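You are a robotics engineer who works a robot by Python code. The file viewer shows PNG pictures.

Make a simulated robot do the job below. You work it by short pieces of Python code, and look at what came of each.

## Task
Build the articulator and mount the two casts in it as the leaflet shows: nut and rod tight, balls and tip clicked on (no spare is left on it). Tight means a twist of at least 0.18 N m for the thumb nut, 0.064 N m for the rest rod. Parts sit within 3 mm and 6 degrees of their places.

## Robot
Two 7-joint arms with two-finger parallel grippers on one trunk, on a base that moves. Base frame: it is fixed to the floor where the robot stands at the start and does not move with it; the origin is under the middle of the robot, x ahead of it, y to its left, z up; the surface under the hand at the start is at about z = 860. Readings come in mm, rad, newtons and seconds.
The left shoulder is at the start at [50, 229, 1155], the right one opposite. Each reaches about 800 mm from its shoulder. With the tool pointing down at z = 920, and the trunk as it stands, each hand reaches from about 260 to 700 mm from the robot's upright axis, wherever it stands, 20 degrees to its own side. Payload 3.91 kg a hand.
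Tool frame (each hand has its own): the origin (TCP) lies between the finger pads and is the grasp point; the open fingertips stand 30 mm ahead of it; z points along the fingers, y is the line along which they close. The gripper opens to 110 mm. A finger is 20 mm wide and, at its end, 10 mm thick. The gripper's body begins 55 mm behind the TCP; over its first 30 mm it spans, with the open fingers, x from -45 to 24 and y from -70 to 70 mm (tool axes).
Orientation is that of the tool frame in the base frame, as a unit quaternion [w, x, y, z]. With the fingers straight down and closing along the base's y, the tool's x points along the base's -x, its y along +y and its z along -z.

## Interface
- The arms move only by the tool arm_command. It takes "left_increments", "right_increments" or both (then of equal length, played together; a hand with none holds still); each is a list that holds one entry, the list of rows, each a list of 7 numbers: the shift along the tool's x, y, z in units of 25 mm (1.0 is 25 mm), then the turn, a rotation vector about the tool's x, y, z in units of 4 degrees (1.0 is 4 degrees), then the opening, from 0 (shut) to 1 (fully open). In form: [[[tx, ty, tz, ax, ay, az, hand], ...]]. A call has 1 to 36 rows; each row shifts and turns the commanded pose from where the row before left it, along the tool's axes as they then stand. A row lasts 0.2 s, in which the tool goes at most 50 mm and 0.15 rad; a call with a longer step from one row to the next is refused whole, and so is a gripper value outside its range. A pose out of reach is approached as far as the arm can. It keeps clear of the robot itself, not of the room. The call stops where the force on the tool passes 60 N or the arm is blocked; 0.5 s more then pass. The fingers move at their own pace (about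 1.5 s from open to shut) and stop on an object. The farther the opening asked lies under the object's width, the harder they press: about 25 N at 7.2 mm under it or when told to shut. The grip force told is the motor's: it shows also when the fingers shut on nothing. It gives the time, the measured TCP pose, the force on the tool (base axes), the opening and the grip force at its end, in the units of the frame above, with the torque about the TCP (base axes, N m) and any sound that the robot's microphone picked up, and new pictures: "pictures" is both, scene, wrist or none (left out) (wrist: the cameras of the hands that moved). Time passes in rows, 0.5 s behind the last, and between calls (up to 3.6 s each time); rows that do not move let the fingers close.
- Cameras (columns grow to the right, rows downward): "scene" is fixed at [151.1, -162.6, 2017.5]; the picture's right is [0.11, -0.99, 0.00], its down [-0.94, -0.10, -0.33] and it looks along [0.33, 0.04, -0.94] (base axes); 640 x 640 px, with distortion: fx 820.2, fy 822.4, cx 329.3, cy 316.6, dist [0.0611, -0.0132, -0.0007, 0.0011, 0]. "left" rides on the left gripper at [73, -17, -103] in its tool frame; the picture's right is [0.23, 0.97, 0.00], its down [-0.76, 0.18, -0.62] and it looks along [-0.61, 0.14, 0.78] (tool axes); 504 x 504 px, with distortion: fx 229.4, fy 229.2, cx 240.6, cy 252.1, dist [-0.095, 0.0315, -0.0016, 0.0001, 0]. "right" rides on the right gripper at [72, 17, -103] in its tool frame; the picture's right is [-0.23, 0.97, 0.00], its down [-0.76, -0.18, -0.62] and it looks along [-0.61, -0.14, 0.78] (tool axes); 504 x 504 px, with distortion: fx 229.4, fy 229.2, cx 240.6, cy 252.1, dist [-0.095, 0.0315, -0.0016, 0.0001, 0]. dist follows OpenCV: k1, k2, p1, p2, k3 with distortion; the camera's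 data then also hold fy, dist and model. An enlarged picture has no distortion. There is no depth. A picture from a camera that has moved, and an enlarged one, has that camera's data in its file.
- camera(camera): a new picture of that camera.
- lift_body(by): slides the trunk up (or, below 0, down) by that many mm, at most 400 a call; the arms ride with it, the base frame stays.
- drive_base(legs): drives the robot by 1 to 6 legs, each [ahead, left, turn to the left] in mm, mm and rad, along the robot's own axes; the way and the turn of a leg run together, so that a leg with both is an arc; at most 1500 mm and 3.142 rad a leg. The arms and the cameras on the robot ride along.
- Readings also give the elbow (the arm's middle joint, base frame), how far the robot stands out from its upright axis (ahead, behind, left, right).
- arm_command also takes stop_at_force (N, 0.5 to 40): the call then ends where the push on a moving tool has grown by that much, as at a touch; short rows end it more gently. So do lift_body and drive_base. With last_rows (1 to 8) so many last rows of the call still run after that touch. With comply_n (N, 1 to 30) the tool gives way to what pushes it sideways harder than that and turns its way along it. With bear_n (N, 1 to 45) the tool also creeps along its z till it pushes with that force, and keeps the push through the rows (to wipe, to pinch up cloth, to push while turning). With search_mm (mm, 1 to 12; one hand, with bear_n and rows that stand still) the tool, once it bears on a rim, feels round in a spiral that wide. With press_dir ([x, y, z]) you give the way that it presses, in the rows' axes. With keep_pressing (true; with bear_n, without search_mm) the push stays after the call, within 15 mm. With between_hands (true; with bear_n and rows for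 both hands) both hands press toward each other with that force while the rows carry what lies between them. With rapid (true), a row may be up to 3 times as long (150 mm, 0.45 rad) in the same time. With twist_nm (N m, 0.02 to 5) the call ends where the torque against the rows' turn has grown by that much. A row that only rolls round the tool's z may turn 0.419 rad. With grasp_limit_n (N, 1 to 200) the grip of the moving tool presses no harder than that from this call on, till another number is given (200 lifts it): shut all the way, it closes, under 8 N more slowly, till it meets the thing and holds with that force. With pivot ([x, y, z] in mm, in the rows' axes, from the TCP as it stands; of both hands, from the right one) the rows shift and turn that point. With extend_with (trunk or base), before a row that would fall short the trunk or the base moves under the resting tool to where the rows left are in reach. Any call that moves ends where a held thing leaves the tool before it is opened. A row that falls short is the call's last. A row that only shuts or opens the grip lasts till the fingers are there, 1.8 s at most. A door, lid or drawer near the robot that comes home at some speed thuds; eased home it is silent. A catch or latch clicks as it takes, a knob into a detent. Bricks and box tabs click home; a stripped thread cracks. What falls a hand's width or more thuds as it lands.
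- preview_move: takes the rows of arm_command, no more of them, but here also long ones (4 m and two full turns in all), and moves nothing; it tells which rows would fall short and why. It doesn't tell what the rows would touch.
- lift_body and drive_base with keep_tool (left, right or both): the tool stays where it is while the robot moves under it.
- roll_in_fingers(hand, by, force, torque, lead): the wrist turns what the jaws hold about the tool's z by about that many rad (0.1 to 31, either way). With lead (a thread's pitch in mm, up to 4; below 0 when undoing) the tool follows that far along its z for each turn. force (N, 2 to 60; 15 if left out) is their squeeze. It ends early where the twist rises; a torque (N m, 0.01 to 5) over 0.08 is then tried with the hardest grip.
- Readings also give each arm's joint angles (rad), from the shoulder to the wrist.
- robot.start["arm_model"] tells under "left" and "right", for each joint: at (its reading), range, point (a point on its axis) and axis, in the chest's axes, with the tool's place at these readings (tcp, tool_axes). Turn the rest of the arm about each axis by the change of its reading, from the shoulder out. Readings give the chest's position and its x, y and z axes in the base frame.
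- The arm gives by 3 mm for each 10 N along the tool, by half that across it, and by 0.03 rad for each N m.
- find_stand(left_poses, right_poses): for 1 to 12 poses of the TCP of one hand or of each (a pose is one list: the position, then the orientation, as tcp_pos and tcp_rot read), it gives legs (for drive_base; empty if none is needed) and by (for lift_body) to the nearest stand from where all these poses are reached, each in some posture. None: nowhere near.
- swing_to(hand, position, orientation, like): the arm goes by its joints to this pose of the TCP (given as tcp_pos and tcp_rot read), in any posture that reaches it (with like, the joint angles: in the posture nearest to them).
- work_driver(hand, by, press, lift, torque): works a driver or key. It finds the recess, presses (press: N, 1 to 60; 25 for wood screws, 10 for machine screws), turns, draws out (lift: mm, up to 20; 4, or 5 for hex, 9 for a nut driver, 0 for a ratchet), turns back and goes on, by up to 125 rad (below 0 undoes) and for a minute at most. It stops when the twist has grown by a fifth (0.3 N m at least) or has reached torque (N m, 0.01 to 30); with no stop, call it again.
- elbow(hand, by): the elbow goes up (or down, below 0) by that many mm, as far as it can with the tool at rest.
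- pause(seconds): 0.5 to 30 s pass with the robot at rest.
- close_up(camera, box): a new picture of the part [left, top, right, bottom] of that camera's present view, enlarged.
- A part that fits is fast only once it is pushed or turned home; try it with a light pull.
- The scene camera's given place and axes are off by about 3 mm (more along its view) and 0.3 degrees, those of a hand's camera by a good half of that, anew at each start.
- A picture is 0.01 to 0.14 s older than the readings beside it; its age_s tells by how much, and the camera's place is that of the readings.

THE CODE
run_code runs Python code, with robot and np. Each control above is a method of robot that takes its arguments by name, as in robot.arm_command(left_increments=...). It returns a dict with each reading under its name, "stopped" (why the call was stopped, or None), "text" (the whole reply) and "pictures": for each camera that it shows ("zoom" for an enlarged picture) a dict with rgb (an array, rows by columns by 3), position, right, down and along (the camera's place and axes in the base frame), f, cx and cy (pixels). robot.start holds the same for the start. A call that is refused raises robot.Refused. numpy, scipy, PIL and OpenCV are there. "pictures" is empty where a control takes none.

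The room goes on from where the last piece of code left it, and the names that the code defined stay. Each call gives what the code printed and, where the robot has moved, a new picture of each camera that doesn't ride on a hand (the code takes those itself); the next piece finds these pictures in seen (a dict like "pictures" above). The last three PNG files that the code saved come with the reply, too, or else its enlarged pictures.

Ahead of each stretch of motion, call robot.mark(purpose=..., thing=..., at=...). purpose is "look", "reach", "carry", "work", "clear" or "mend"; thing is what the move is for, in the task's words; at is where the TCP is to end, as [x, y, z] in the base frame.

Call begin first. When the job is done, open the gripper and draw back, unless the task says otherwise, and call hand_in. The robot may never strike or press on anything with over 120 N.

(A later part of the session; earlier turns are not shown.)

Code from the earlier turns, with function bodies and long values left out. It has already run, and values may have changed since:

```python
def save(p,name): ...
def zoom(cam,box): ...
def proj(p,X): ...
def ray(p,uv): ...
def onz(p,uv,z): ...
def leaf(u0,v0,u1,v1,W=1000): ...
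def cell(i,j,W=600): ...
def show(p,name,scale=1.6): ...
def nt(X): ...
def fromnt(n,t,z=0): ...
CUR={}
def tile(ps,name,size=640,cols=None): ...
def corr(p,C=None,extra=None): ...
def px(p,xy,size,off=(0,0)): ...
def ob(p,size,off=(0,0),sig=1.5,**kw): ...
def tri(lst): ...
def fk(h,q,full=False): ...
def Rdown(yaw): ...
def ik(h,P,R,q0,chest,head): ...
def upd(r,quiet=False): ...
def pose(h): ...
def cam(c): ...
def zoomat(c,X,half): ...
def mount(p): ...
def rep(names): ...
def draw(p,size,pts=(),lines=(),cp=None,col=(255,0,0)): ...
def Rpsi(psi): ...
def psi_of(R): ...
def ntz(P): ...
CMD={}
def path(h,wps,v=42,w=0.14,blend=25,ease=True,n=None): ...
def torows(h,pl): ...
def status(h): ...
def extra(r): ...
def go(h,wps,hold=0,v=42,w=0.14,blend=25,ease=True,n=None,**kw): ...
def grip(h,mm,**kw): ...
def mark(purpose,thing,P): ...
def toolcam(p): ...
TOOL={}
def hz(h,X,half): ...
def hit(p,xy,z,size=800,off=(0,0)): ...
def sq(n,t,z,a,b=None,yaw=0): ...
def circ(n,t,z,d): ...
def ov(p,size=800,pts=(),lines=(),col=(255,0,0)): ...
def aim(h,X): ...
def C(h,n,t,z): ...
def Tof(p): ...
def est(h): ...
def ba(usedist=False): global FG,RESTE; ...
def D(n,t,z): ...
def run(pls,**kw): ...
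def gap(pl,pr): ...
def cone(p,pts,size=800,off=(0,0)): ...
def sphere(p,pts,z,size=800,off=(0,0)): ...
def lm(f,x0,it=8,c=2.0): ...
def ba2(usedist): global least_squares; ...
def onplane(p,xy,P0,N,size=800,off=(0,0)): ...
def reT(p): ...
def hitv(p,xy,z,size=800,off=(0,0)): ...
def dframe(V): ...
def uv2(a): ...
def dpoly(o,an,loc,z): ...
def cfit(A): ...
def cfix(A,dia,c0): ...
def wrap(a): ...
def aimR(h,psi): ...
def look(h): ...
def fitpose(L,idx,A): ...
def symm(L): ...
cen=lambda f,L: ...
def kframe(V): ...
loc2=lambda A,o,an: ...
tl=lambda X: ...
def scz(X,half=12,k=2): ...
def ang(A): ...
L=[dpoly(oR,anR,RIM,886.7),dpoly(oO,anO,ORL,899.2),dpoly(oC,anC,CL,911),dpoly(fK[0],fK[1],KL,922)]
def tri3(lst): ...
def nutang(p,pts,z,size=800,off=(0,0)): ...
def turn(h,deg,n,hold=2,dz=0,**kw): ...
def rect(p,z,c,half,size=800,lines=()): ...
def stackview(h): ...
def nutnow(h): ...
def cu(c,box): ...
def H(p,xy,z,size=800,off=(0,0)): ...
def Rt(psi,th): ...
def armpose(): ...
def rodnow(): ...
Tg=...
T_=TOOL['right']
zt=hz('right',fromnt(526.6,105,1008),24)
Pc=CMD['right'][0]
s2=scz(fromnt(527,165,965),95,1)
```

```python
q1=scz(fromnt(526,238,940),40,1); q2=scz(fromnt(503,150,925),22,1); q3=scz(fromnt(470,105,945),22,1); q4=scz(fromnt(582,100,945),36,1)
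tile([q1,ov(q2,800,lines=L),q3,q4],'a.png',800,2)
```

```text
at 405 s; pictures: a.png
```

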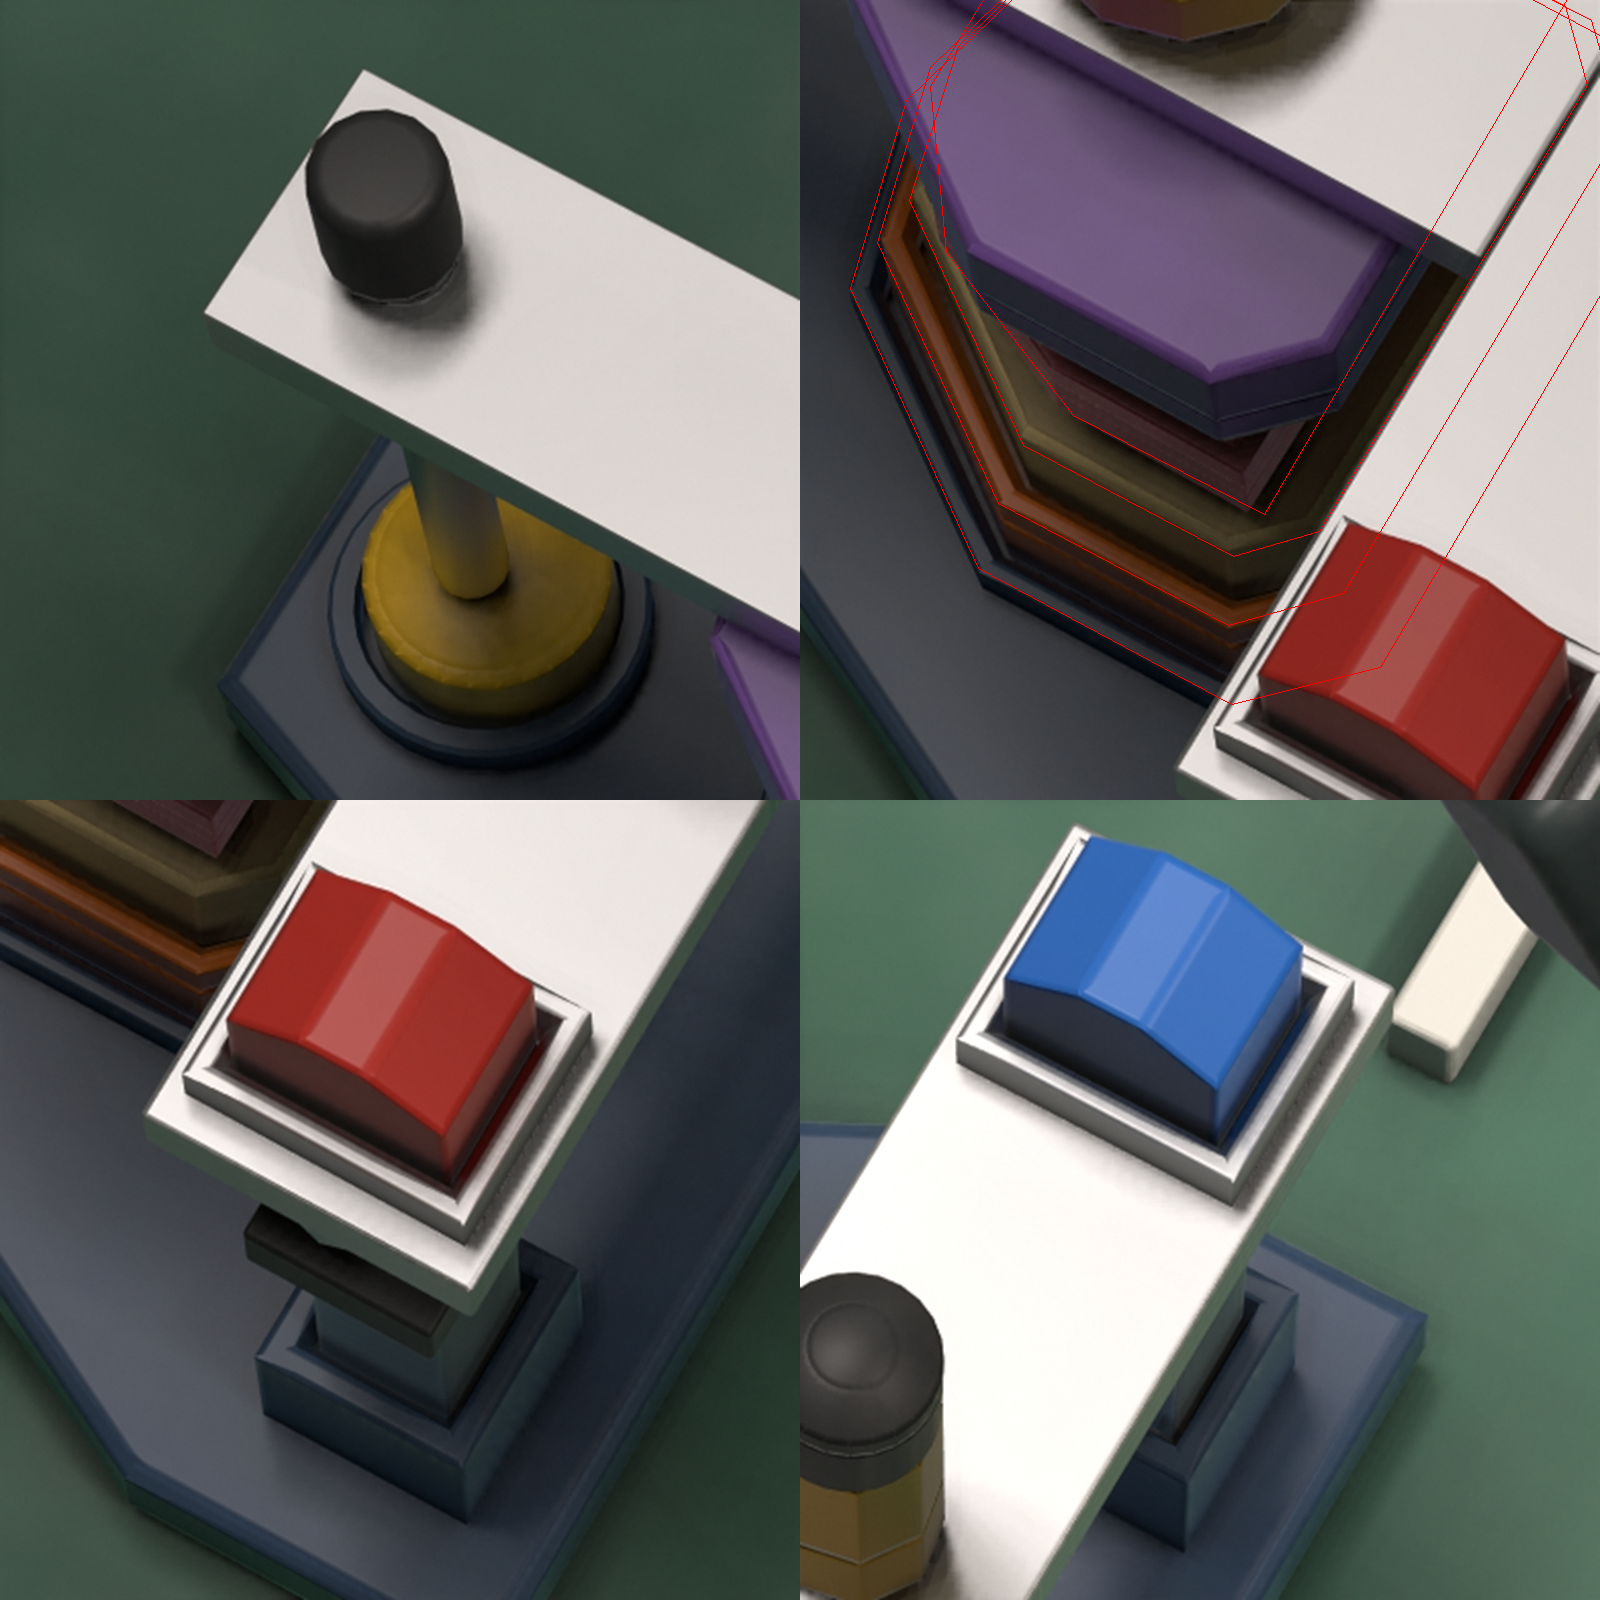

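```python
ZT=980
fe=H(q1,[(364,70),(205,313)],ZT); print('front end',fe,fe.mean(0))
re_=H(q3,[(146,312),(471,490)],ZT); be=H(q4,[(276,25),(592,189)],ZT); print('red end',re_,re_.mean(0),'blue end',be,be.mean(0))
c=(re_.mean(0)+be.mean(0))/2; d=be.mean(0)-re_.mean(0); print('cross centre',c,'angle',np.degrees(np.arctan2(d[1],d[0])),'stem angle',np.degrees(np.arctan2(*(fe.mean(0)-c)[::-1])))
print('ring',H(q1,[(328,606),(654,606)],886).mean(0),'disc',H(q1,[(363,570),(614,570)],897).mean(0),'pin foot',H(q1,(472,563),900),'pin top',H(q1,(378,172),999))
# sockets: foot on base top, then top corners
f=H(q3,[(264,616),(467,723),(582,524)],882.7); print('near socket feet',f,(f[0]+f[2])/2)
f2=H(q4,[(385,752),(496,563)],882.7); print('far socket feet',f2,f2.mean(0))
print('crossbar near end',H(q3,[(245,432),(432,535)],949.5).mean(0))
print('tip',H(q4,(52,553),1025.5),'nut',H(s2,(481,420),995.5,950))
print('purple',H(q2,[(170,250),(411,378),(535,350)],971))
```

```text
front end [[542.07 247.07]
 [512.61 247.14]] [527.34  247.105]
red end [[457.41 122.46]
 [457.26  89.05]] [457.335 105.755] blue end [[596.48 121.74]
 [596.39  88.57]] [596.435 105.155]
cross centre [526.885 105.455] angle -0.24714057874564388 stem angle 89.81595841850864
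ring [526.79 233.88] disc [526.97 233.05] pin foot [[525.94 234.09]] pin top [[527.5  234.22]]
near socket feet [[460.13 116.83]
 [460.45  94.46]
 [483.15  94.67]] [471.64 105.75]
far socket feet [[570.49  94.26]
 [593.25  94.31]] [581.87   94.285]
crossbar near end [459.28 105.12]
tip [[526.54 105.27]] nut [[528.18 162.38]]
purple [[492.73 165.49]
 [492.82 140.17]
 [500.63 131.72]]
at 405 s; pictures: none, as the robot has not moved
```

```python
s=cam('scene')
st0=robot.start['pictures']['scene']['rgb']
tile([st0,s['rgb']],'a.png',950)
```

```text
at 405 s; pictures: a.png
```

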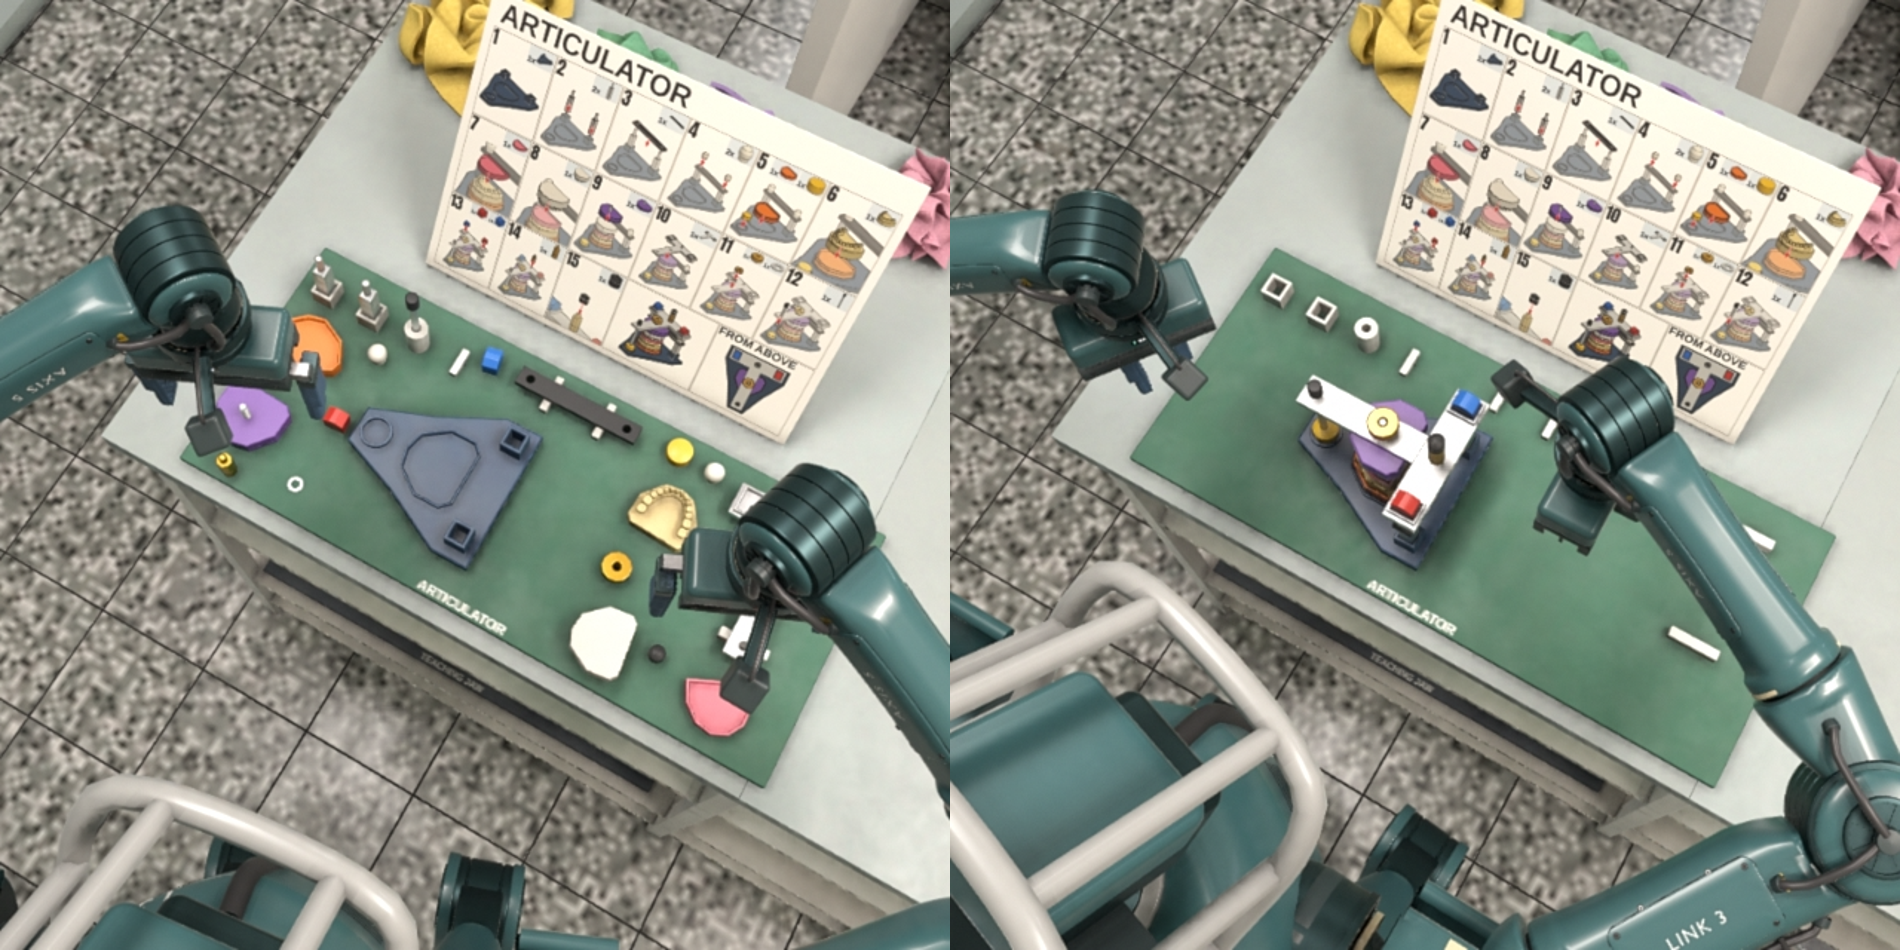

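Request:
hand_in()

```text
Handed in.
```

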